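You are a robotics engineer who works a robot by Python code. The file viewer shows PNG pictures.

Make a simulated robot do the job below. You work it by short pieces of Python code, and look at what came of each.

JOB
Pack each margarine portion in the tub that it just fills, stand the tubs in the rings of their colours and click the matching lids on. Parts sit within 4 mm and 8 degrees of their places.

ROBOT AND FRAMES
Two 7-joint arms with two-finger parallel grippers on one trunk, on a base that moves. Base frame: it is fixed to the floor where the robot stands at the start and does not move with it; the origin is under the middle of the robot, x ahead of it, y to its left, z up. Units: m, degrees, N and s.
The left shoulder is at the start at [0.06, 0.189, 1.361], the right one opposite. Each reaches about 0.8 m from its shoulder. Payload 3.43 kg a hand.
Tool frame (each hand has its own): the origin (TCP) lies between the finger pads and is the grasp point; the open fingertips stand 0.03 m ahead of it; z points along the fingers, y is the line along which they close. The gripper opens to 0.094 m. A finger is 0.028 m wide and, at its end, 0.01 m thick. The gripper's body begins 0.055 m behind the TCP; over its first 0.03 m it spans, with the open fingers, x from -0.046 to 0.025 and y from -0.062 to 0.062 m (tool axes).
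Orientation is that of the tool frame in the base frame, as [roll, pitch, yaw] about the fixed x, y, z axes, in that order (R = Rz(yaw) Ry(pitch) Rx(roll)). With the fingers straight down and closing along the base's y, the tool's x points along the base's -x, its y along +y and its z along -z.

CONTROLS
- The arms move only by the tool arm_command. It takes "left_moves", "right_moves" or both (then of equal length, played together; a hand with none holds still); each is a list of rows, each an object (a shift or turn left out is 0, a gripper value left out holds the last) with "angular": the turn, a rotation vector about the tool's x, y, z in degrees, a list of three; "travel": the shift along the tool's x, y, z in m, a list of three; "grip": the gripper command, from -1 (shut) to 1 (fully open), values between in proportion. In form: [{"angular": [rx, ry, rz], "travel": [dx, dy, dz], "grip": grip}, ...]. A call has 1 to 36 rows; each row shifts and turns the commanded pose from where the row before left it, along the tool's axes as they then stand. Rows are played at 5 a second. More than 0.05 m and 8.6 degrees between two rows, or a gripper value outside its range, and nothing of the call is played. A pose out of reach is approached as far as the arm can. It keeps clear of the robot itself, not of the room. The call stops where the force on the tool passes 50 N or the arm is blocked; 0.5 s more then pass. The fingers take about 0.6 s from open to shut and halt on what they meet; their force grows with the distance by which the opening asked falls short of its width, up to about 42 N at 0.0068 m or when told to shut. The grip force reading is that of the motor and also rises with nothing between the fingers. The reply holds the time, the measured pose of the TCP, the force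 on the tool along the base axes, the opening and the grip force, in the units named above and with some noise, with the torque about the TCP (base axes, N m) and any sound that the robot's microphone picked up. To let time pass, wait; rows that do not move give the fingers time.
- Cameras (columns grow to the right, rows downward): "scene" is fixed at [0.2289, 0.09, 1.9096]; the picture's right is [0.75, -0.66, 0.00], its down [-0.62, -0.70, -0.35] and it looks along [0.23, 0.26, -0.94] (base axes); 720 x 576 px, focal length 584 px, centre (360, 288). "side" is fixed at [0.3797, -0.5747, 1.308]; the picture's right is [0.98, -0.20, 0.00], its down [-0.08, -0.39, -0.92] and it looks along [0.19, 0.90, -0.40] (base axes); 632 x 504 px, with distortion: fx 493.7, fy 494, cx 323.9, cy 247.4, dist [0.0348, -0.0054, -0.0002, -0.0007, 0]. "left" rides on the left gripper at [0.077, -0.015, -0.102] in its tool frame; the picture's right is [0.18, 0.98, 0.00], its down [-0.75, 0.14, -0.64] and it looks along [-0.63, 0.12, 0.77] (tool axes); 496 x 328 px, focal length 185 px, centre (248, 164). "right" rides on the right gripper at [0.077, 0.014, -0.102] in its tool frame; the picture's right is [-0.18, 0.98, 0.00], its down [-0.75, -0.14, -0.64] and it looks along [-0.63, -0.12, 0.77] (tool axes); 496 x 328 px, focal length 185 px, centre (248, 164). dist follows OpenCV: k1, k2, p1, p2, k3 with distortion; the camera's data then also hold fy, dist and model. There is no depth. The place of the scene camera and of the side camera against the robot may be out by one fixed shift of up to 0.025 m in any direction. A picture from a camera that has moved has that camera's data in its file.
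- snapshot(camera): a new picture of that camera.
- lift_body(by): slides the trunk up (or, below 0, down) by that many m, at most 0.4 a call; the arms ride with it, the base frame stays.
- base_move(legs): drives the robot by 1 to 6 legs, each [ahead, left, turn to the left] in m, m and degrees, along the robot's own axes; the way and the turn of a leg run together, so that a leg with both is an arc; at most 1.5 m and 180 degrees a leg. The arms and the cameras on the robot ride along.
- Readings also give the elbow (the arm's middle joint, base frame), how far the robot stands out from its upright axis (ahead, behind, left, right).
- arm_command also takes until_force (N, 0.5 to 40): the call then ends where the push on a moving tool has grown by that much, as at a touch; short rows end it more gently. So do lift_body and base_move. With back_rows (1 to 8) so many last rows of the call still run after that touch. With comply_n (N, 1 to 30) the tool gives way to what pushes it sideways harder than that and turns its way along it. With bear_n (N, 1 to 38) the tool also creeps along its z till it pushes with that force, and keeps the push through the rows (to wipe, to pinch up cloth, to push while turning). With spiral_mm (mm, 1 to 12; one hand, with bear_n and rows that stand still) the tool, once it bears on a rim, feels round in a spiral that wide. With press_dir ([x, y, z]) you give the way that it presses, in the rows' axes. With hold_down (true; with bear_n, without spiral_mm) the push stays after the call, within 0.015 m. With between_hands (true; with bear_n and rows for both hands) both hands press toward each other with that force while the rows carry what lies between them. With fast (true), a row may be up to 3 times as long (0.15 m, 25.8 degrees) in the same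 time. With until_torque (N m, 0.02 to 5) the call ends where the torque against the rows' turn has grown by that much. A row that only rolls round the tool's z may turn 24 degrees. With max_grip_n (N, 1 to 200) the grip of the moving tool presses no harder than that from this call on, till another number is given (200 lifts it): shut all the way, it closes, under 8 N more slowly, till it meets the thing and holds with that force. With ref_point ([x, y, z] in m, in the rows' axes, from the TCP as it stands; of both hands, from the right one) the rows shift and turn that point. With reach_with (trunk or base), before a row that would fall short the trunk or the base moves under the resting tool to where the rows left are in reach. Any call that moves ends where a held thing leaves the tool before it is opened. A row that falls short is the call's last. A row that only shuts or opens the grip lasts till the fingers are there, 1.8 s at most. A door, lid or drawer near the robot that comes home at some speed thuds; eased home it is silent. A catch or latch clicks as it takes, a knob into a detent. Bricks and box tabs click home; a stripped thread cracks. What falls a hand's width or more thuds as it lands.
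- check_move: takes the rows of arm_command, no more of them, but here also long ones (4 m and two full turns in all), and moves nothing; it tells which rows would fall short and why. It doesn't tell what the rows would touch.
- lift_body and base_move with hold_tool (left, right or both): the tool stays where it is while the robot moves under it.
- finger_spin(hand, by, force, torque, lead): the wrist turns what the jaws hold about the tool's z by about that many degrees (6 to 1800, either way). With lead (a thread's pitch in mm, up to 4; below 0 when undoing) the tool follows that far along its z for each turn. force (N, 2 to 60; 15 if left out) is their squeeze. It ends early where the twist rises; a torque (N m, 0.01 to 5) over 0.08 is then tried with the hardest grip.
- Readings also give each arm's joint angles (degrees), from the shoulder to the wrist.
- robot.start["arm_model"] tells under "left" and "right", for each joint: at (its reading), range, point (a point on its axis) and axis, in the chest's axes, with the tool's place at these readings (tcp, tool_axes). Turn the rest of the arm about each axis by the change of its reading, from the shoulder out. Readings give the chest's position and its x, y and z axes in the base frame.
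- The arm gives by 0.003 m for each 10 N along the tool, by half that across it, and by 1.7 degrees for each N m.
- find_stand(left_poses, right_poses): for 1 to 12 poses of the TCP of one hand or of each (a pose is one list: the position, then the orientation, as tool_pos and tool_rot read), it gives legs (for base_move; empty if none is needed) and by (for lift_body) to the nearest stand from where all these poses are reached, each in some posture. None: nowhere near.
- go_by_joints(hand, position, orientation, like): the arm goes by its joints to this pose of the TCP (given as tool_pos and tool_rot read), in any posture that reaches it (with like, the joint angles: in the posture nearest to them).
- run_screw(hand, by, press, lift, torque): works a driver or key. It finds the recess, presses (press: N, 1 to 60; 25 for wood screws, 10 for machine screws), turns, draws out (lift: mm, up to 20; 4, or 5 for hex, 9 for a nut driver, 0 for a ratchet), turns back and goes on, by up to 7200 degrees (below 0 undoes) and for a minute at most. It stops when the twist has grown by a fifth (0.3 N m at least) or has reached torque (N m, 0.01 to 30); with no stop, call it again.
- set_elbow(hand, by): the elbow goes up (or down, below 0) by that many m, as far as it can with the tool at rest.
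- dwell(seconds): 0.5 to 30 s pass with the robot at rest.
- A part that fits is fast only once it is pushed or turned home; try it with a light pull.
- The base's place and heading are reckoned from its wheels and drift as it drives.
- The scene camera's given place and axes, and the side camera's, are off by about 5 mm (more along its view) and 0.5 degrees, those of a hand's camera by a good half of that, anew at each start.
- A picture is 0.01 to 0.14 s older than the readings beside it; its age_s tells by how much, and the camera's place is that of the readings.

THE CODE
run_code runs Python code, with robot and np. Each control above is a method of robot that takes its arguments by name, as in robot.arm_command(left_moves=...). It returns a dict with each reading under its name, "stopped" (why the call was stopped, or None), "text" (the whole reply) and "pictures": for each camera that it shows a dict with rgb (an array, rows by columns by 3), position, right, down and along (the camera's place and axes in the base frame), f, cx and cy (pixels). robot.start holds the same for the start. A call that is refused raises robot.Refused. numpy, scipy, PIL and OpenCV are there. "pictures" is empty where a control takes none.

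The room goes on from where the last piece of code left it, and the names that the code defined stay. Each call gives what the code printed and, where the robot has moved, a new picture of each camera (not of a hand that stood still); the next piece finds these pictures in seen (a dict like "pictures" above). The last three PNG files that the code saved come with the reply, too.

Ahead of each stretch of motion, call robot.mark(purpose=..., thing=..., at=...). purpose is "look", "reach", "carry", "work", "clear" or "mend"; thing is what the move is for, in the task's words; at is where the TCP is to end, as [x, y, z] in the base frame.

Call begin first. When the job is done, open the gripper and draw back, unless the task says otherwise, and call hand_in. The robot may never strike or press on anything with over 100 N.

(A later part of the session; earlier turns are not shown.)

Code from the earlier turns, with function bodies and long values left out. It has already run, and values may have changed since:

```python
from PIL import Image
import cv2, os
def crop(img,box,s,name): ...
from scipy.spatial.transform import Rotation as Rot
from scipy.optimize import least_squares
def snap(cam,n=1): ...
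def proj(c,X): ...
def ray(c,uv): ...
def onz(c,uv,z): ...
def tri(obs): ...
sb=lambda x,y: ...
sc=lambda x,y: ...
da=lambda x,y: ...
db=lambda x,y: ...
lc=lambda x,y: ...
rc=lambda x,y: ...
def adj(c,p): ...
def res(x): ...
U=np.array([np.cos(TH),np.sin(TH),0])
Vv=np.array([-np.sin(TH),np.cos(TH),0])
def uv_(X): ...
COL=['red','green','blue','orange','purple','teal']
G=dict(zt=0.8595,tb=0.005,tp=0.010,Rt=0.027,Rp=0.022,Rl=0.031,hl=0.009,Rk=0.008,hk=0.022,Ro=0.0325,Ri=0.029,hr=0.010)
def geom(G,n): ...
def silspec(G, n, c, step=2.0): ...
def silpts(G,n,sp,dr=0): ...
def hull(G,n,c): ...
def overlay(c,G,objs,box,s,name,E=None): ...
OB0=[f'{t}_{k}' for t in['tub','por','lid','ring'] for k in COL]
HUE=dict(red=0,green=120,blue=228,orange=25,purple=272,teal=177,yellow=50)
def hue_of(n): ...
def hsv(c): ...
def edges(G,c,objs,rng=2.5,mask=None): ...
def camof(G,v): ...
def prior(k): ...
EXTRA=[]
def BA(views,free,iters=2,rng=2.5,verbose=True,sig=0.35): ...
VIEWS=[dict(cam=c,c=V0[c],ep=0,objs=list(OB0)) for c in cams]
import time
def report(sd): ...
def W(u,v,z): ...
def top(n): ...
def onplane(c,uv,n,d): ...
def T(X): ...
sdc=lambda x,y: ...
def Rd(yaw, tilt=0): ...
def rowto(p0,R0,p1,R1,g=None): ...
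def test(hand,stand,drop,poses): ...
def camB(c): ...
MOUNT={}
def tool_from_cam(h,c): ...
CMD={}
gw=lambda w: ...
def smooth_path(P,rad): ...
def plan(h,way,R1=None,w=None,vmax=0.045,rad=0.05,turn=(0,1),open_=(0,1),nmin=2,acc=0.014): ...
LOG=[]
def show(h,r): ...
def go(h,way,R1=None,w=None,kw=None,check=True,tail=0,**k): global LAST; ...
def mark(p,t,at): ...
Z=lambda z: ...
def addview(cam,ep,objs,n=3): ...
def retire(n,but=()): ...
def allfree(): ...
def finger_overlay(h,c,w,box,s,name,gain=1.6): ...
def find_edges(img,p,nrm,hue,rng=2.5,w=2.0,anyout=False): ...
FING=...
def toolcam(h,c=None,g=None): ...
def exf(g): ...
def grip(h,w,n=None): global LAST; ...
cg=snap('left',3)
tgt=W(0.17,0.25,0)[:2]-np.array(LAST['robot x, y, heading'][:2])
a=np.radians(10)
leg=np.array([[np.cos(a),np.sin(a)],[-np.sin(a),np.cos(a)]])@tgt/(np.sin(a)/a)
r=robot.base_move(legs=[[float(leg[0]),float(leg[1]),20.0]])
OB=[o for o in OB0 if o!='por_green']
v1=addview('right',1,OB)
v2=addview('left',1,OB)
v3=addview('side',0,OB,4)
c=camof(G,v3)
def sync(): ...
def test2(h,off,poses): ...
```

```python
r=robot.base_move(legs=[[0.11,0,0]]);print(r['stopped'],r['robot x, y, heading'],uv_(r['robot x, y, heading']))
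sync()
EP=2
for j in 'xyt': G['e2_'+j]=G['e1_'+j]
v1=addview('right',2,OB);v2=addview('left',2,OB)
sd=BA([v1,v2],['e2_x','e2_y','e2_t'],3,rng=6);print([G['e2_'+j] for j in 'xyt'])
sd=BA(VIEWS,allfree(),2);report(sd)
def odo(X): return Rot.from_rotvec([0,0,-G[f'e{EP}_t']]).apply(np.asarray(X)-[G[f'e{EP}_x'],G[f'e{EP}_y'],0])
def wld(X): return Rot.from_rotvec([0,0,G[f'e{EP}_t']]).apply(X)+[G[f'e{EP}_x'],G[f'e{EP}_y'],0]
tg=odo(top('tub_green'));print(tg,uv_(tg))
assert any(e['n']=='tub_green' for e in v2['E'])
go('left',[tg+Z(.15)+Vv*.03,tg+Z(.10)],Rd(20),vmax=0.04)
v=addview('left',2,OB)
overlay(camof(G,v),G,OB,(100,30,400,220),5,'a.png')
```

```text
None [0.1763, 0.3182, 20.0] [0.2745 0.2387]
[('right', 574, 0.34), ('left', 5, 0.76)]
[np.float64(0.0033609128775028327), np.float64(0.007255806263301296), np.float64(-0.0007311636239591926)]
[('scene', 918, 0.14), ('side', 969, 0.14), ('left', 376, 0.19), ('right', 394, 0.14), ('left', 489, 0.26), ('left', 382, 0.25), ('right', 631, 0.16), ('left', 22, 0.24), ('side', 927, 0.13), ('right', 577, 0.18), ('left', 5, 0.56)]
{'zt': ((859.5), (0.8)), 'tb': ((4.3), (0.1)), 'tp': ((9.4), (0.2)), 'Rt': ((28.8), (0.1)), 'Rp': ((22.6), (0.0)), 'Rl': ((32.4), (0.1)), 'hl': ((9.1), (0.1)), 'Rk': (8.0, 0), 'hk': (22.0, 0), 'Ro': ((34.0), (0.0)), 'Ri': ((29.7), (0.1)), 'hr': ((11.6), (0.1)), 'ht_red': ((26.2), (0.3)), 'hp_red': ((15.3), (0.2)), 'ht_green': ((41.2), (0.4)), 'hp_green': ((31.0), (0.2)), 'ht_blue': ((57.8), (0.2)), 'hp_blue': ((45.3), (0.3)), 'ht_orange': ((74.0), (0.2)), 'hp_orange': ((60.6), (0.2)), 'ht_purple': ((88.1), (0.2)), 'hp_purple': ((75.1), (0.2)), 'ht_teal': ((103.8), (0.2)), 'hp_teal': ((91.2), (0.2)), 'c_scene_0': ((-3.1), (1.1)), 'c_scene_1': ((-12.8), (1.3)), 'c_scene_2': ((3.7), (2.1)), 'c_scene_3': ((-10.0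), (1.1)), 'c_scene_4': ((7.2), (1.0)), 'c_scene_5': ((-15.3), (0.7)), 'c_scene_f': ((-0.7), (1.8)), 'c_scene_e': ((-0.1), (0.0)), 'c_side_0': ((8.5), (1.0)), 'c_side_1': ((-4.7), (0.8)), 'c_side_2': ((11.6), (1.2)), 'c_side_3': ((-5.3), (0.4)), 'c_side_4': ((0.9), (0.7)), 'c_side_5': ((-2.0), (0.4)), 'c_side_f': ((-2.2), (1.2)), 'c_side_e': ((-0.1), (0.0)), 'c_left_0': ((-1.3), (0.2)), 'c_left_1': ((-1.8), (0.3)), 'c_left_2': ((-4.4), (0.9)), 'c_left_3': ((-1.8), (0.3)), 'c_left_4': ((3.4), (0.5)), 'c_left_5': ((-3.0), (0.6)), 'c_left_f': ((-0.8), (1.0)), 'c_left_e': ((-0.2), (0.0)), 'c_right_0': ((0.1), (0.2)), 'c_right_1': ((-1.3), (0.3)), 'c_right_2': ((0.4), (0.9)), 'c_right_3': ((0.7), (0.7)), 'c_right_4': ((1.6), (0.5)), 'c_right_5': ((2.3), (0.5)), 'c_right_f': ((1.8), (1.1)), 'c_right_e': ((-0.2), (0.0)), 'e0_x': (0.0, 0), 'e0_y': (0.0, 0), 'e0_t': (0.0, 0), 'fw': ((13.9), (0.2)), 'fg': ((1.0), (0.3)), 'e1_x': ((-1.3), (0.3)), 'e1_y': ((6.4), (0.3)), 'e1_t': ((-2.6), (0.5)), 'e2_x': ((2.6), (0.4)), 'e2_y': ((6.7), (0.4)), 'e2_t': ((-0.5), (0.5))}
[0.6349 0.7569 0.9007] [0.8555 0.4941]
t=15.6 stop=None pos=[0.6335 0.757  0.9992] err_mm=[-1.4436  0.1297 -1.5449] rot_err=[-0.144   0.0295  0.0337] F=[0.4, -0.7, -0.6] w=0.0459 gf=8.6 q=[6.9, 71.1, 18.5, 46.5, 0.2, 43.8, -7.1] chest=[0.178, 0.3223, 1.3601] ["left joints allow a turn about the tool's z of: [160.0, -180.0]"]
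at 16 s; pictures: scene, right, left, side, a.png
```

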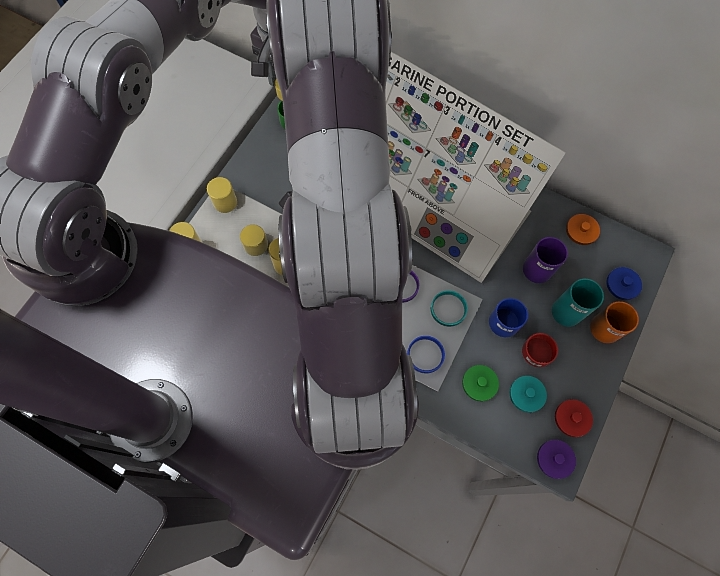

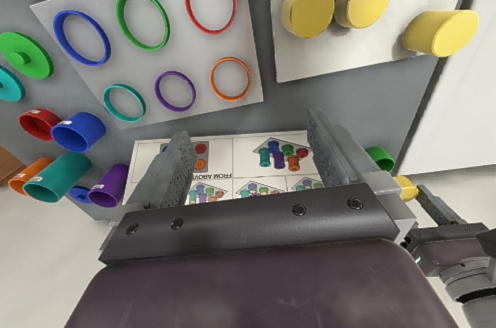

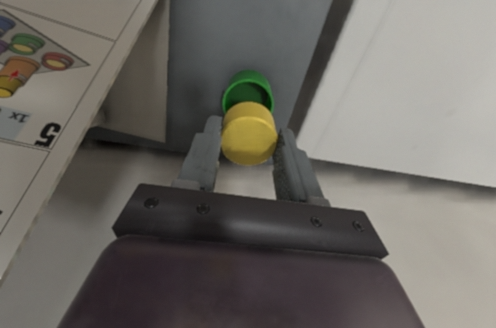

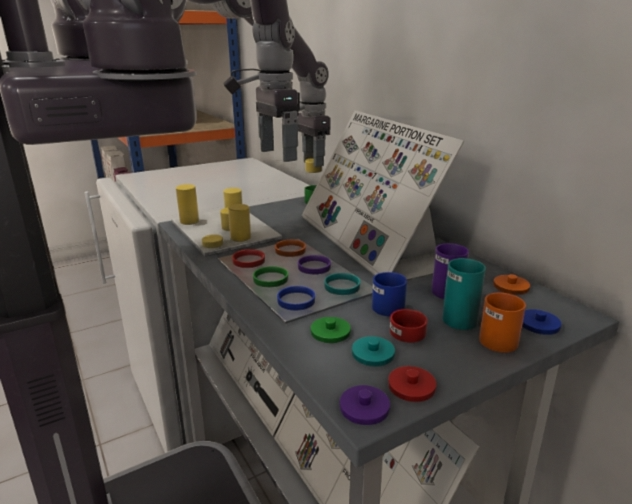

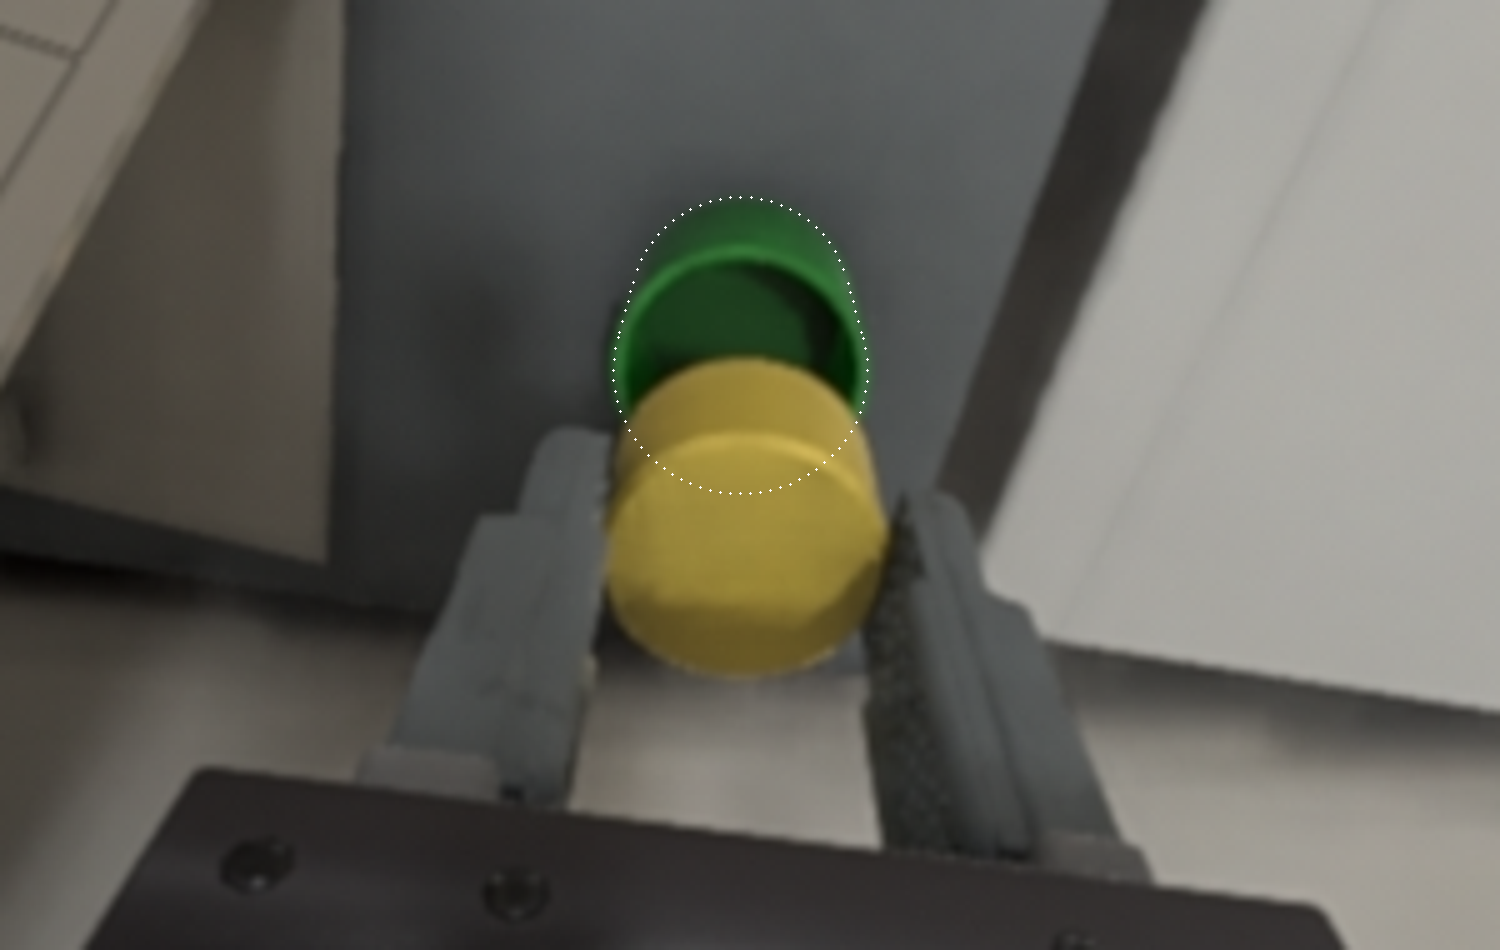

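```python
_geom0=geom
def geom(G,n):
    if n+'_z' in G:
        t,k=n.split('_')[:2];R,hh={'por':(G['Rp'],G['hp_'+k]),'tub':(G['Rt'],G['ht_'+k]),'lid':(G['Rl'],G['hl'])}[t]
        return G[n+'_x'],G[n+'_y'],R,G[n+'_z']-hh,G[n+'_z']
    return _geom0(G,n)
def xcam(c,R,t=0):
    q=dict(c);q['position']=R.apply(c['position'])+t
    for a in('right','down','along'): q[a]=R.apply(c[a])
    return q
def inhand(h,c,n,ztop,name=None,sz=0.0007,st=1.0):
    # frame: origin TCP, x forward (tool -x), y tool y, z up
    m=n+'_h';g=dict(G);g['zt']=-0.05;c0=xcam(toolcam(h,c),Rd(0));x=np.array([0,0,ztop,0.])
    def st_(x):
        g[m+'_x'],g[m+'_y'],g[m+'_z']=x[:3];R=Rot.from_rotvec([0,x[3],0]);return xcam(c0,R,x[:3]-R.apply(x[:3]))
    for rng in(5,2.5,2):
        e=edges(g,st_(x),[m],rng)[0]
        def f(x):
            q=st_(x);return np.r_[(((proj(q,silpts(g,m,e['sp']))-e['uv'])*e['nr']).sum(1)+1000*G[f'c_{h}_e'])/.3,(x[2]-ztop)/sz*2,x[3]/np.radians(st)*2]
        s=least_squares(f,x,loss='cauchy',f_scale=2,x_scale=[.001,.001,.001,.02]);x=s.x
    q=st_(x);hh=geom(g,m)[4]-geom(g,m)[3]
    if name: overlay(q,g,[m],(170,50,330,200),5,name,[e])
    print(f'in hand {n}: top {x[:3]*1000} tilt {np.degrees(x[3]):.1f} bottom x {(x[0]+hh*x[3])*1000:.1f} n={len(e["uv"])} res={np.median(np.abs(s.fun))*.3:.2f}')
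    return x
def rimfit(c,ctr,col,R0=0.0272,name=None,freeR=True,rng0=4):
    a=np.linspace(0,2*np.pi,90,endpoint=False);E=np.stack([np.cos(a),np.sin(a),0*a],1);x=np.array([ctr[0],ctr[1],R0]);im=c['rgb'].astype(np.float32)
    for rng in(rng0,2.5,2):
        C_=np.array([x[0],x[1],ctr[2]]);p=proj(c,C_+E*x[2]);t=np.roll(p,-1,0)-np.roll(p,1,0);nr=np.stack([t[:,1],-t[:,0]],1);nr/=np.linalg.norm(nr,axis=1)[:,None]
        ts=np.arange(-rng-3,rng+3.01,.25);Q=p[:,None]+ts[None,:,None]*nr[:,None]
        pr=cv2.remap(im,(Q-.5).astype(np.float32),None,cv2.INTER_CUBIC).clip(0,255);h=hsv(pr)
        isin=(np.abs((h[...,0]-HUE[col]+180)%360-180)<13)&(h[...,1]>0.35)
        val=pr.max(-1)-0.7*pr.min(-1);rg=np.zeros_like(val)
        rg[:,9:-9]=np.minimum(val[:,9:-9]-val[:,:-18],val[:,9:-9]-val[:,18:]);sm=np.zeros_like(val);sm[:,9:-9]=2*val[:,9:-9]-val[:,:-18]-val[:,18:]
        sc_=np.where(isin&(np.abs(ts)<=rng)[None]&(rg>4),sm+val,0);j=sc_.argmax(1);ok=sc_.max(1)>0
        uv=p+ts[j][:,None]*nr
        f=lambda x:np.r_[((proj(c,np.array([x[0],x[1],ctr[2]])+E[ok]*x[2])-uv[ok])*nr[ok]).sum(1)/.3,(x[2]-R0)/(0.001 if freeR else 1e-5)]
        s=least_squares(f,x,loss='soft_l1',x_scale=.001);x=s.x
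    if name:
        m=p.mean(0).astype(int);r=int(np.ptp(p,axis=0).max()/2+15);box=(m[0]-r,m[1]-r,m[0]+r,m[1]+r);k=max(3,360//r)
        I=np.array(Image.fromarray(c['rgb']).crop(box).resize((2*r*k,2*r*k),Image.BICUBIC))
        for q in uv[ok]: cv2.circle(I,tuple(int(b) for b in (q-box[:2])*k),1,(255,0,255),-1)
        for q in proj(c,np.array([x[0],x[1],ctr[2]])+E*x[2]): cv2.circle(I,tuple(int(b) for b in (q-box[:2])*k),1,(255,255,255),-1)
        Image.fromarray(I).save(name)
    print(f'rim {col}: d_mm {(x[:2]-ctr[:2])*1000} R {x[2]*1000:.1f} n={ok.sum()} res={np.median(np.abs(s.fun))*.3:.2f}')
    return np.array([x[0],x[1],ctr[2]])
ih=inhand('left',v['c'],'por_green',-0.019,'a.png')
inhand('left',cg,'por_green',-0.019)
rm=rimfit(camof(G,v),top('tub_green'),'green',name='b.png')
for k in COL: rimfit(camof(G,VIEWS[0]),top('tub_'+k),k,rng0=2)
for k in COL:
    if k!='green': rimfit(camof(G,VIEWS[1]),top('tub_'+k),k,rng0=2)
```

```text
in hand por_green: top [ -2.5059  -0.7241 -16.2343] tilt 0.5 bottom x -2.2 n=47 res=0.22
in hand por_green: top [ -0.0199  -0.9607 -19.0881] tilt 0.4 bottom x 0.2 n=43 res=0.24
rim green: d_mm [-0.1994  0.0113] R 27.6 n=52 res=0.01
rim red: d_mm [-1.1535  0.1113] R 27.4 n=90 res=0.01
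rim green: d_mm [-1.1378  0.3627] R 27.5 n=81 res=0.21
rim blue: d_mm [-0.9723  0.2338] R 27.5 n=90 res=0.01
rim orange: d_mm [-1.7099  0.2583] R 27.3 n=90 res=0.23
rim purple: d_mm [-1.648 -0.014] R 27.5 n=81 res=0.01
rim teal: d_mm [-1.8734  0.1323] R 27.5 n=80 res=0.01
rim red: d_mm [-1.6336  0.3101] R 27.0 n=90 res=0.23
rim blue: d_mm [-2.8802 -3.9538] R 25.5 n=71 res=0.27
rim orange: d_mm [-3.9497 -4.2915] R 26.3 n=80 res=0.27
rim purple: d_mm [-4.4559 -3.1688] R 25.8 n=53 res=0.27
rim teal: d_mm [-4.4653 -3.0502] R 25.3 n=48 res=0.24
at 16 s; pictures: a.png, b.png
```

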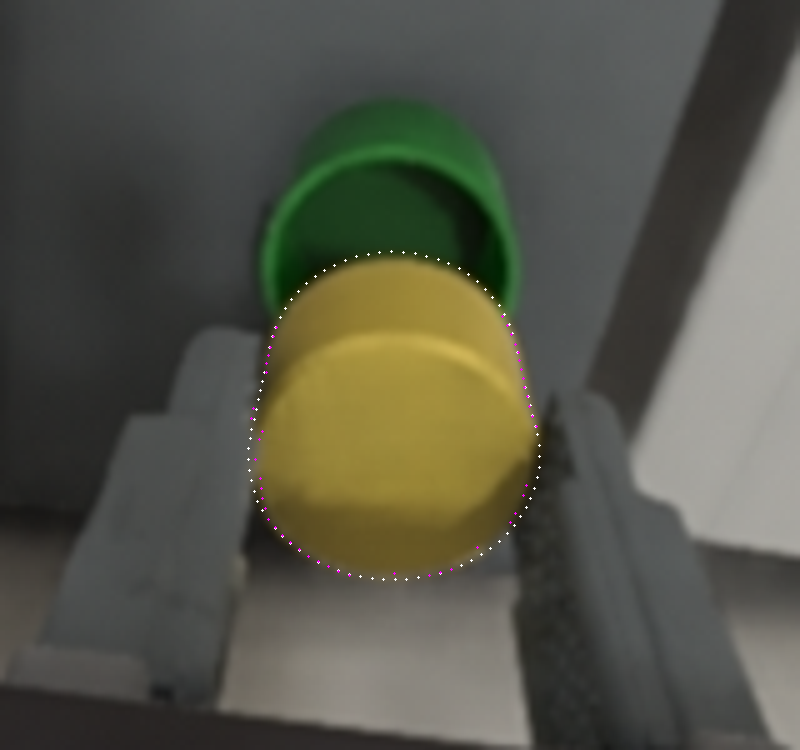

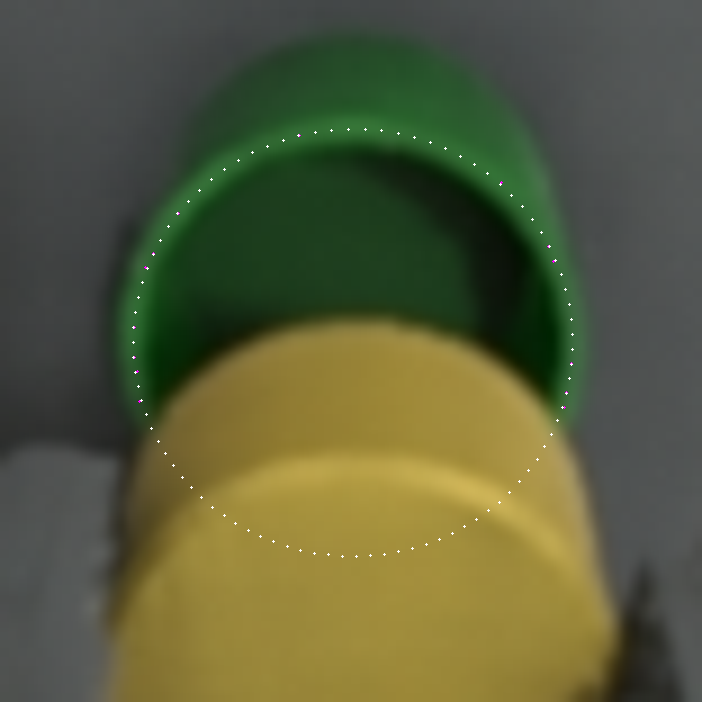

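```python
def cur(h): return tool_from_cam(h,snap(h))
def perr(h): return cur(h)[0]-CMD[h][0]
tg=odo(rm);e=perr('left');e[2]=0
go('left',[tg-e+Z(.058)],vmax=0.025,acc=0.008)
print('off',(cur('left')[0]-tg)*1000)
go('left',[tg-perr('left')+Z(.0325)],vmax=0.006,acc=0.004,kw=dict(until_force=4))
print('off',(cur('left')[0]-tg)*1000)
crop(snap('left')['rgb'],(170,50,330,200),5,'a.png')
if not LAST['stopped']:
    mark('clear','margarine portion in the green tub',tg+Z(.15))
    grip('left',0.062)
    crop(snap('left')['rgb'],(170,50,330,200),5,'b.png')
```

```text
t=16.9 stop=None pos=[0.6349 0.7593 0.9584] err_mm=[-1.3239  2.5526 -0.3281] rot_err=[-0.1418  0.0164  0.1187] F=[0.0, 0.7, -0.9] w=0.0459 gf=8.1 q=[7.0, 80.4, 15.6, 39.9, 0.3, 44.0, -7.2] chest=[0.178, 0.3221, 1.3601] ["left joints allow a turn about the tool's z of: [160.0, -180.0]"]
off [ 0.1196  2.4229 57.6719]
t=18.6 stop=None pos=[0.6364 0.7556 0.9351] err_mm=[0.3397 1.2799 1.5686] rot_err=[-0.1979 -0.1218  0.1219] F=[0.1, -0.3, -0.5] w=0.0459 gf=8.0 q=[6.7, 85.7, 13.9, 36.4, 0.3, 43.9, -6.9] chest=[0.1781, 0.3222, 1.3601] ["left joints allow a turn about the tool's z of: [160.0, -170.0]"]
off [ 1.6637 -1.2728 34.3967]
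t=19.1 stop=None pos=[0.635  0.7552 0.9344] err_mm=[-1.0673  0.8315  0.8671] rot_err=[-0.2851 -0.087   0.0435] F=[-0.1, -0.5, -0.4] w=0.0618 gf=0.2 q=[6.6, 85.9, 13.8, 36.3, 0.4, 44.0, -6.8] chest=[0.1781, 0.322, 1.3601] ["left joints allow a turn about the tool's z of: [160.0, -170.0]"]
at 19 s; pictures: scene, left, side, a.png, b.png
```

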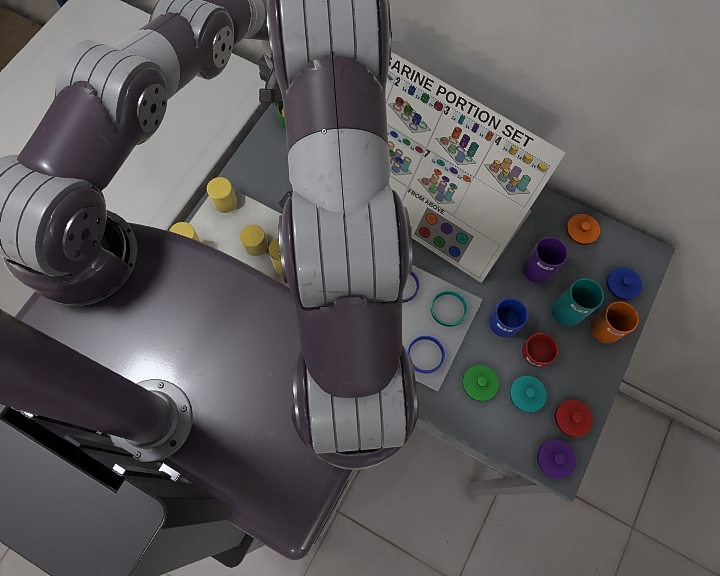

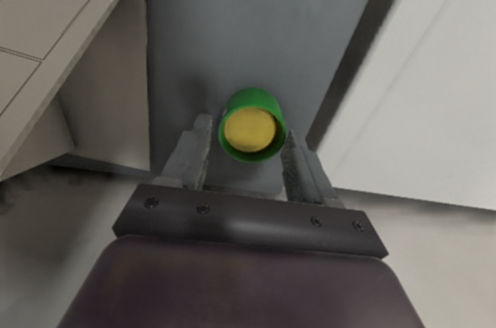

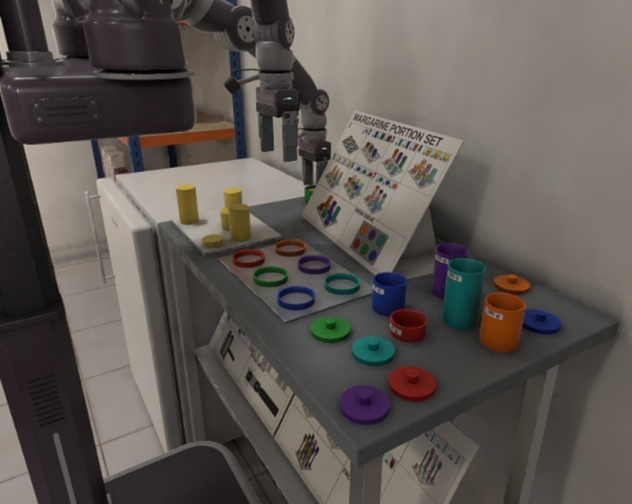

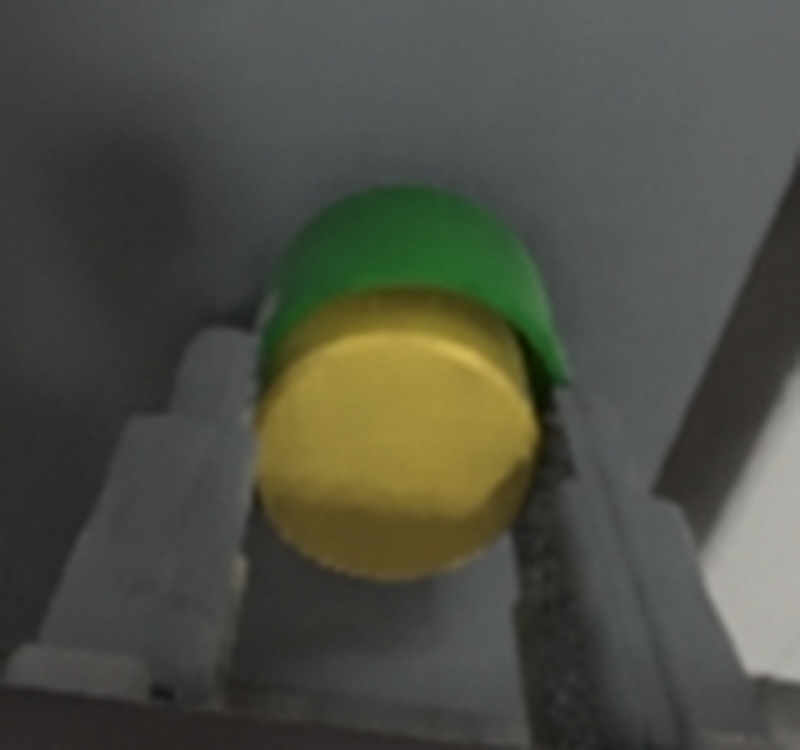

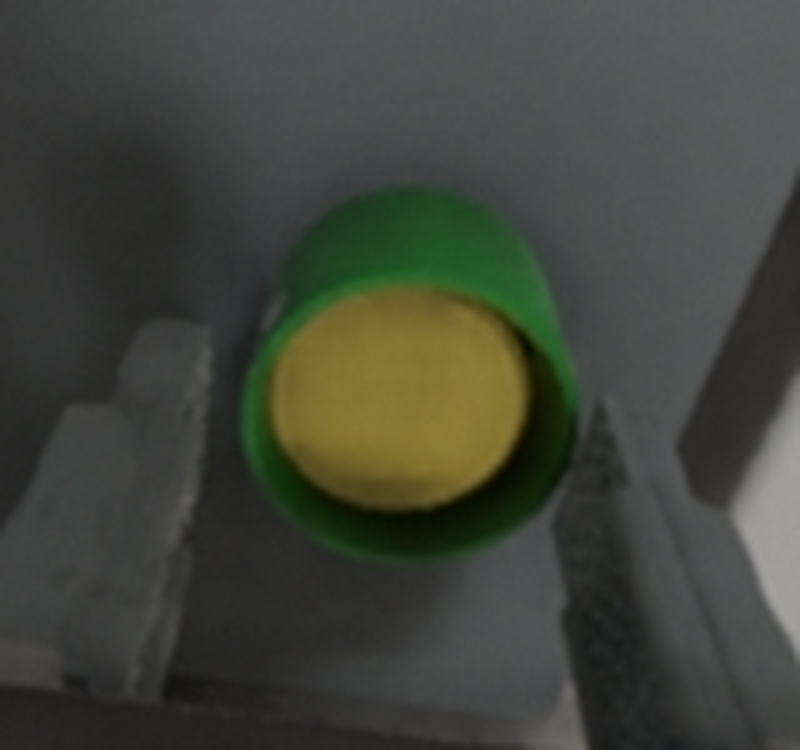

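```python
def porfit(c,ctr,name=None):
    # top face of a portion inside a tub: far and side edge, yellow against the dark wall
    a=np.linspace(0,2*np.pi,72,endpoint=False);E=np.stack([np.cos(a),np.sin(a),0*a],1);x=np.array(ctr,float);im=c['rgb'].astype(np.float32);R=0.0226
    d=c['position']-ctr;d[2]=0;d/=np.linalg.norm(d)
    for rng in(6,3,2):
        p=proj(c,x+E*R);nr=proj(c,x+E*(R+1e-4))-p;nr/=np.linalg.norm(nr,axis=1)[:,None]
        ts=np.arange(-rng-2,rng+2.01,.25);pr=cv2.remap(im,(p[:,None]+ts[None,:,None]*nr[:,None]-.5).astype(np.float32),None,cv2.INTER_CUBIC).clip(0,255)
        y=(np.minimum(pr[...,0],pr[...,1])/255)**2.2;g=np.zeros_like(y);g[:,2:-2]=y[:,:-4]-y[:,4:];g[:,np.abs(ts)>rng]=0
        j=g.argmax(1);ok=(g.max(1)>0.01)&(E@d<0.35);uv=p+ts[j][:,None]*nr
        s=least_squares(lambda x:np.r_[((proj(c,x+E[ok]*R)-uv[ok])*nr[ok]).sum(1)/.3,(x[2]-ctr[2])/1e-4],x,loss='soft_l1',x_scale=.001);x=s.x
    return x
v=addview('left',2,OB);c=camof(G,v)
rm=rimfit(c,top('tub_green'),'green',0.0275,name='a.png');POFF={}
POFF['green']=porfit(c,rm-Z(.008))-rm;print('portion offset uv',T(POFF['green'])*1000)
def go2(a,b,check=True):
    global LAST
    (rl,el),(rr,er)=plan('left',*a[0],**a[1]),plan('right',*b[0],**b[1])
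    n=max(len(rl),len(rr));z=dict(travel=[0,0,0]);rl+=[z]*(n-len(rl));rr+=[z]*(n-len(rr))
    t=robot.check_move(left_moves=rl,right_moves=rr)['text']
    if 'every row is in reach' not in t: raise RuntimeError(t)
    r=LAST=robot.arm_command(left_moves=rl,right_moves=rr);CMD['left']=list(el);CMD['right']=list(er);show('left',r);show('right',r);return r
tg=odo(top('por_purple'))
mark('reach','margarine portion for the purple tub',tg+Z(.018))
go2((([CMD['left'][0]+Z(.10),W(.58,.83,1.06)],Rd(50),0.08),dict(open_=(.15,1))),(([tg+Z(.13),tg+Z(.06)],Rd(50),0.066),dict(vmax=0.018,acc=.006)))
v=addview('right',2,OB)
overlay(camof(G,v),G,OB,(0,0,496,260),3,'b.png')
```

```text
rim green: d_mm [0.1437 1.5608] R 27.9 n=49 res=0.23
portion offset uv [-0.293  -2.6831 -8.0534]
t=23.3 stop=None pos=[0.259  0.9799 1.0593] err_mm=[-2.131   1.6255 -0.6673] rot_err=[-0.0031  0.0943 -0.0613] F=[0.0, 0.3, 0.5] w=0.08 gf=0.0 q=[58.5, 48.4, 29.0, 67.4, -0.2, 35.2, -28.4] chest=[0.1758, 0.3251, 1.3606] ["left joints allow a turn about the tool's z of: [140.0, -200.0]", "right joints allow a turn about the tool's z of: [150.0, -190.0]"]
t=23.3 stop=None pos=[0.4136 0.4973 1.0051] err_mm=[-0.4697 -4.292   1.0606] rot_err=[-0.0202  0.015  -0.0248] F=[0.2, 0.3, -0.8] w=0.0659 gf=0.1 q=[-50.5, 51.9, 19.9, 101.6, 0.4, 6.4, 20.1] chest=[0.1758, 0.3251, 1.3606] ["left joints allow a turn about the tool's z of: [140.0, -200.0]", "right joints allow a turn about the tool's z of: [150.0, -190.0]"]
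at 23 s; pictures: scene, right, left, side, a.png, b.png
```

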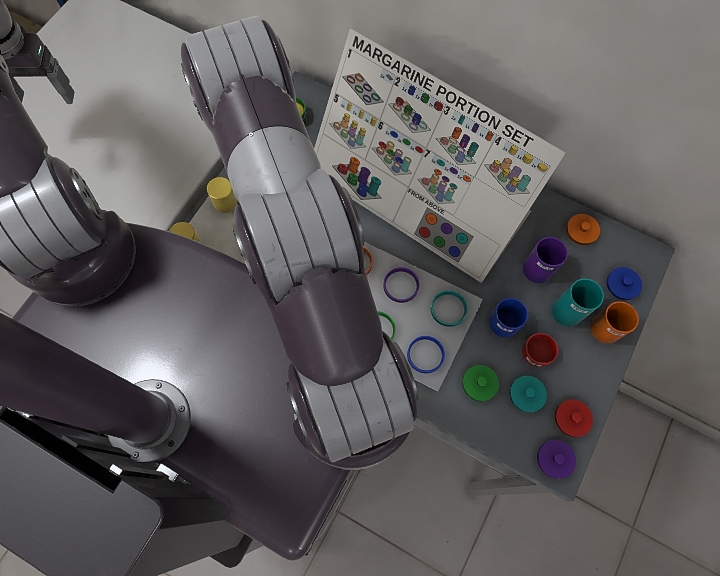

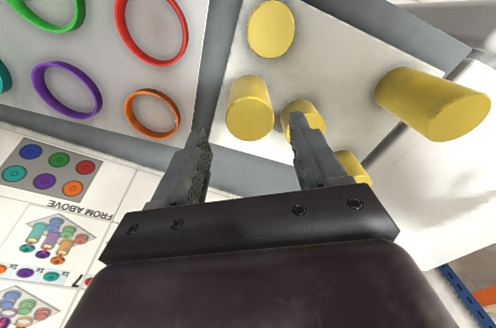

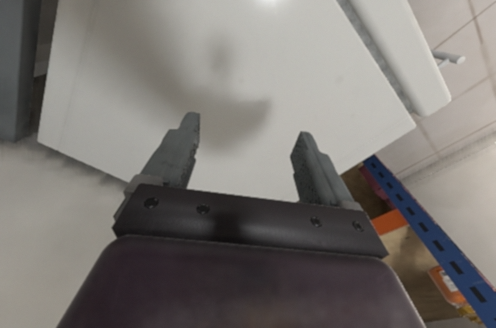

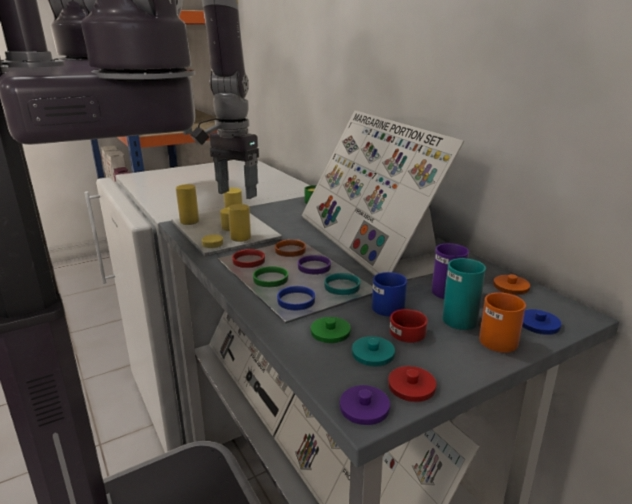

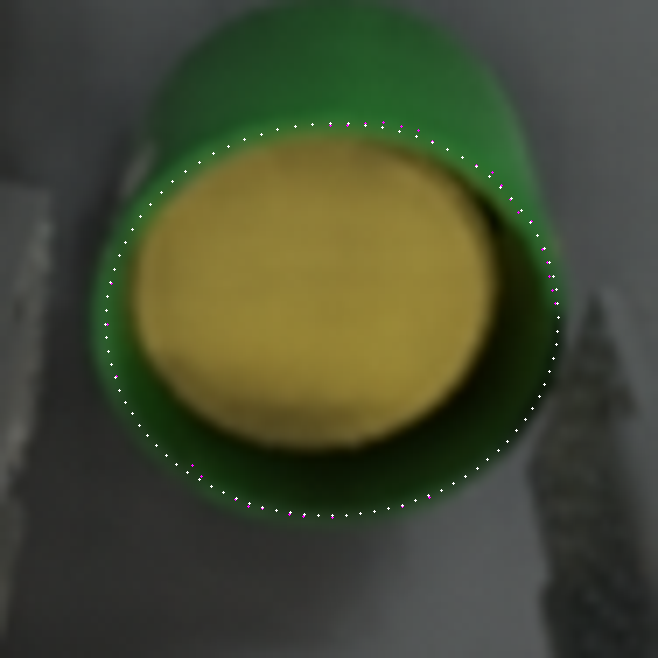

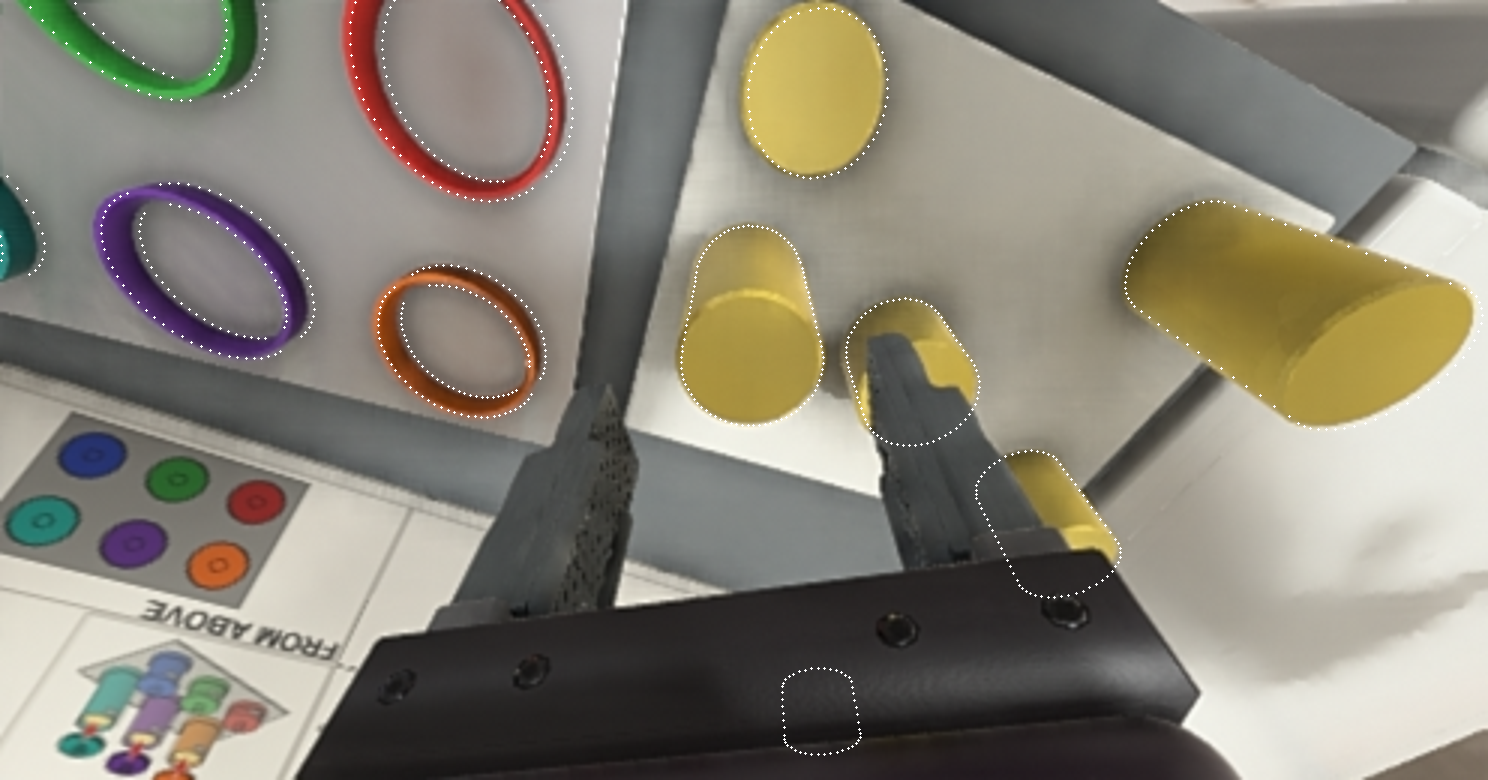

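```python
def viewpose(v,objs=None,rng=4,sp=0.003,sr=0.3):
    c=camof(G,v);x=np.zeros(6);h=v['cam']
    for r_ in(rng,2):
        E=edges(G,adj(c,x),v['objs'],r_);E=[e for e in E if objs is None or e['n'] in objs]
        X=np.vstack([silpts(G,e['n'],e['sp']) for e in E]);uv=np.vstack([e['uv'] for e in E]);nr=np.vstack([e['nr'] for e in E])
        s=least_squares(lambda x:np.r_[(((proj(adj(c,x),X)-uv)*nr).sum(1)+1000*G[f'c_{h}_e'])/.35,x[:3]/sp,x[3:]/np.radians(sr)],x,loss='cauchy',x_scale=.001);x=s.x
    q=toolcam(h);tc=camB(q).T@(-q['position']);c2=adj(c,x)
    d=(c2['position']+camB(c2)@tc)-(c['position']+camB(c)@tc)
    return d,np.degrees(camB(c)@x[3:]),np.median(np.abs(s.fun))*.35,len(X)
vg=dict(cam='left',c=cg,ep=0,objs=OB)
for v_ in [VIEWS[2],VIEWS[4],VIEWS[5],vg,VIEWS[3],VIEWS[6],VIEWS[9],VIEWS[-1]]:
    d,r,m,n=viewpose(v_,OB);print(v_['cam'],d*1000,r,round(m,2),n)
for l in LOG: print(l[0],(l[3]-l[1])*1000,(l[1]-l[5])*1000)
```

```text
left [-0.503   0.3185 -0.5914] [-0.048  -0.0733  0.0051] 0.17 311
left [0.045  0.6311 0.3795] [-0.0897  0.1229 -0.0338] 0.22 451
left [ 0.0986 -0.3124 -0.0495] [-0.0174  0.0411  0.0048] 0.18 325
left [0.1198 0.4549 0.6012] [0.0159 0.1073 0.0839] 0.21 343
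right [1.1512 0.0921 0.8729] [-0.0398  0.2536  0.0237] 0.14 395
right [-0.5027 -0.1927  0.3128] [ 0.0597 -0.088   0.0026] 0.15 642
right [-0.1223 -0.4208 -0.1345] [ 0.0652 -0.0553  0.0004] 0.16 575
right [-0.9066  0.6131  0.117 ] [ 0.4155 -0.1936  0.0123] 0.21 487
left [-0.3101  0.0849  0.6528] [-0.4544 -0.2771  0.7757]
left [ 0.8639 -1.0204  0.4507] [-1.3817  0.7513  1.639 ]
left [ 0.958  -0.1331  0.9513] [-1.2758 -0.6359  1.5384]
left [-0.0409 -0.2518  0.4377] [-1.0769 -1.4173  1.452 ]
left [ 1.1092 -0.2155  1.1355] [-1.4436  0.1297 -1.5449]
left [1.0454 0.08   0.7187] [-1.3239  2.5526 -0.3281]
left [-0.8986  0.2757 -0.6062] [0.3397 1.2799 1.5686]
left [ 1.6084 -1.776  -0.9046] [-1.0673  0.8315  0.8671]
left [ 1.286  -2.0421 -0.4327] [-2.131   1.6255 -0.6673]
right [ 0.5814  2.0143 -0.4664] [-0.4697 -4.292   1.0606]
at 23 s; pictures: none, as the robot has not moved
```

```python
_camof0=camof
def camof(G,v):
    c=_camof0(G,v)
    if 'd' in v:
        d=v['d'];R=Rot.from_rotvec(d[3:]).as_matrix();c['position']=c['position']+d[:3]
        for a in('right','down','along'): c[a]=R@c[a]
    return c
SP,SR=0.0007,np.radians(0.12)
def vres(g,v,sig=0.35):
    if not v['E']: return np.zeros(0)
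    c=camof(g,v);X=np.vstack([silpts(g,e['n'],e['sp']) for e in v['E']])
    return (((proj(c,X)-np.vstack([e['uv'] for e in v['E']]))*np.vstack([e['nr'] for e in v['E']])).sum(1)+1000*g[f"c_{v['cam']}_e"])/sig
def BA(views,free,iters=2,rng=2.5,verbose=True,new=None):
    nf=len(free);hv=[v for v in views if v['cam'] in MOUNT]
    for v in hv: v.setdefault('d',np.zeros(6))
    off={id(v):nf+6*i for i,v in enumerate(hv)};N=nf+6*len(hv)
    for it in range(iters):
        blocks=[]
        for v in views:
            if 'E' not in v or new is None or any(v is q for q in new): v['E']=edges(G,camof(G,v),v['objs'],rng if it==0 else min(rng,2.0),v.get('mask'))
            r=vres(G,v);cols=[];J=[];ns={e['n'] for e in v['E']}
            if len(r)==0: continue
            for i,k in enumerate(free):
                if k.startswith('c_') and k.split('_')[1]!=v['cam']: continue
                if k.startswith(('tub','por','lid','ring')) and k[:-2] not in ns: continue
                g=dict(G);g[k]+=1e-6;cols.append(i);J.append((vres(g,v)-r)/1e-6)
            if id(v) in off:
                for j in range(6):
                    w=dict(v);w['d']=v['d']+1e-6*np.eye(6)[j];cols.append(off[id(v)]+j);J.append((vres(G,w)-r)/1e-6)
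            if cols: blocks.append((r,np.array(cols),np.array(J).T,0.25 if id(v) in off else 0.12))
        A0=np.zeros((N,N));b0=np.zeros(N)
        for i,k in enumerate(free):
            p=prior(k);A0[i,i]=1/(p or .02)**2;b0[i]=G[k]/p**2 if p else 0
        for v in hv:
            o=off[id(v)];w=1/np.array([SP]*3+[SR]*3)**2;A0[o:o+6,o:o+6]=np.diag(w);b0[o:o+6]=w*v['d']
        for ex in EXTRA if nf else []:
            r=ex(G);J=np.array([(ex({**G,k:G[k]+1e-6})-r)/1e-6 for k in free]).T;A0[:nf,:nf]+=J.T@J;b0[:nf]+=J.T@r
        x=np.zeros(N)
        for k in range(12):
            A=A0.copy();b=b0.copy()
            for r,cols,J,wt in blocks:
                w=wt/(1+((r+J@x[cols])/max(1.0,8*.6**k))**2);A[np.ix_(cols,cols)]+=J.T@(J*w[:,None]);b[cols]+=J.T@(w*r)
            x=-np.linalg.solve(A,b)
        for i,k in enumerate(free): G[k]=float(G[k]+x[i])
        for v in hv: v['d']=v['d']+x[off[id(v)]:off[id(v)]+6]
    if verbose: print([(v['cam'][0],len(vres(G,v)),round(float(np.median(np.abs(vres(G,v))))*.35,2) if v['E'] else None) for v in views[-8:]])
    return dict(zip(free,np.sqrt(np.diag(np.linalg.inv(A)))))
def exg(g):
    hp=np.array([g['hp_'+k] for k in COL]);ht=np.array([g['ht_'+k] for k in COL])
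    return np.r_[np.diff(hp,2)/.0002,np.diff(ht-hp)/.0002]
EXTRA[:]=[exf,exg]
FING+= [('right',.066,1,1,(868/3,336/3)),('right',.066,1,-1,(609/3,383/3)),('right',.066,-1,-1,(639/3,457/3)),('left',.062,1,1,(170+603/5,50+396/5)),('left',.062,-1,1,(170+553/5,50+525/5)),('left',.062,1,-1,(170+211/5,50+325/5))]
t=time.time();sd=BA(VIEWS,allfree(),3);print(time.time()-t);report(sd);print(np.round(exf(G),1))
for v_ in VIEWS:
    if 'd' in v_: print(v_['cam'],v_['d'][:3]*1000,np.degrees(v_['d'][3:]))
def toolpose(v):
    c=camof(G,v);q=toolcam(v['cam']);R=Rot.from_matrix(camB(c)@camB(q).T);return c['position']-R.apply(q['position']),R
print(toolpose(v)[0]-top('por_purple'))
overlay(camof(G,v),G,OB,(0,0,496,260),3,'b.png',v['E'])
```

```text
[('r', 644, 0.15), ('l', 26, 0.4), ('s', 927, 0.14), ('r', 581, 0.16), ('l', 6, 0.61), ('l', 16, 0.16), ('l', 19, 0.11), ('r', 481, 0.18)]
2.9526021480560303
{'zt': (859.1, (1.4)), 'tb': (4.1, (0.2)), 'tp': (9.4, (0.4)), 'Rt': (28.8, (0.1)), 'Rp': (22.8, (0.1)), 'Rl': (32.6, (0.2)), 'hl': (8.9, (0.3)), 'Rk': (8.0, 0), 'hk': (22.0, 0), 'Ro': (34.1, (0.1)), 'Ri': (29.7, (0.1)), 'hr': (11.8, (0.2)), 'ht_red': (27.4, (0.4)), 'hp_red': (14.7, (0.4)), 'ht_green': (42.6, (0.4)), 'hp_green': (29.9, (0.3)), 'ht_blue': (57.8, (0.4)), 'hp_blue': (45.0, (0.3)), 'ht_orange': (73.0, (0.4)), 'hp_orange': (60.1, (0.3)), 'ht_purple': (88.1, (0.4)), 'hp_purple': (75.2, (0.3)), 'ht_teal': (103.3, (0.4)), 'hp_teal': (90.3, (0.3)), 'c_scene_0': (0.1, (2.7)), 'c_scene_1': (-13.0, (3.1)), 'c_scene_2': (3.5, (2.7)), 'c_scene_3': (-10.0, (2.8)), 'c_scene_4': (4.9, (2.4)), 'c_scene_5': (-15.3, (1.6)), 'c_scene_f': (-0.0, (2.0)), 'c_scene_e': (-0.1, (0.1)), 'c_side_0': (9.9, (2.1)), 'c_side_1': (-3.5, (1.5)), 'c_side_2': (11.4, (2.4)), 'c_side_3': (-4.5, (1.0)), 'c_side_4':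 (0.2, (1.6)), 'c_side_5': (-2.0, (1.0)), 'c_side_f': (-0.6, (1.8)), 'c_side_e': (-0.1, (0.0)), 'c_left_0': (-1.1, (0.3)), 'c_left_1': (-1.3, (0.4)), 'c_left_2': (-3.1, (1.4)), 'c_left_3': (0.5, (1.6)), 'c_left_4': (1.8, (1.6)), 'c_left_5': (-3.9, (1.5)), 'c_left_f': (-0.6, (1.6)), 'c_left_e': (-0.2, (0.1)), 'c_right_0': (-0.4, (0.3)), 'c_right_1': (-0.8, (0.3)), 'c_right_2': (1.5, (1.2)), 'c_right_3': (0.1, (1.6)), 'c_right_4': (3.5, (1.5)), 'c_right_5': (0.4, (1.5)), 'c_right_f': (0.9, (1.5)), 'c_right_e': (-0.2, (0.0)), 'e0_x': (0.0, 0), 'e0_y': (0.0, 0), 'e0_t': (0.0, 0), 'fw': (13.5, (0.2)), 'fg': (0.7, (0.3)), 'e1_x': (-2.9, (1.5)), 'e1_y': (7.4, (1.3)), 'e1_t': (-5.1, (2.6)), 'e2_x': (0.8, (1.4)), 'e2_y': (8.0, (1.2)), 'e2_t': (-3.8, (2.2))}
[ 0.8 -0.4 -1.3 -2.1  1.1  0.8  1.2 -1.2  0.1 -2.2  0.1 -1.2 -0.9  1.4 -0.7 -0.3 -0.1  4.1 -0.4 -0.  -0.2  0.2 -0.2  0.9 -0.7  1. ]
left [-0.1168  0.3018  0.2636] [ 0.0152 -0.0513  0.0208]
right [ 0.3282  0.1408 -0.1542] [-0.0017  0.0763 -0.0996]
left [-0.3081  0.1471  0.8851] [ 0.0254  0.0452 -0.0145]
left [ 0.0543 -0.6526 -0.0603] [-0.0289 -0.005  -0.0204]
right [-0.0125 -0.0322  0.0452] [-0.0041 -0.0076 -0.0074]
left [0.0089 0.0413 0.0953] [ 0.0025 -0.0291  0.008 ]
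right [ 0.1196 -0.3696 -0.4475] [0.0302 0.0156 0.0551]
left [-0.0894  0.105  -0.1161] [0.0216 0.035  0.0149]
left [-0.0263  0.2466 -0.0655] [0.0211 0.0038 0.0096]
left [ 0.3143 -0.492  -0.0455] [-0.0368 -0.0236 -0.0247]
right [-0.3173  0.52   -0.4003] [0.1049 0.0259 0.0056]
[-0.0018 -0.0039  0.0611]
at 23 s; pictures: b.png
```

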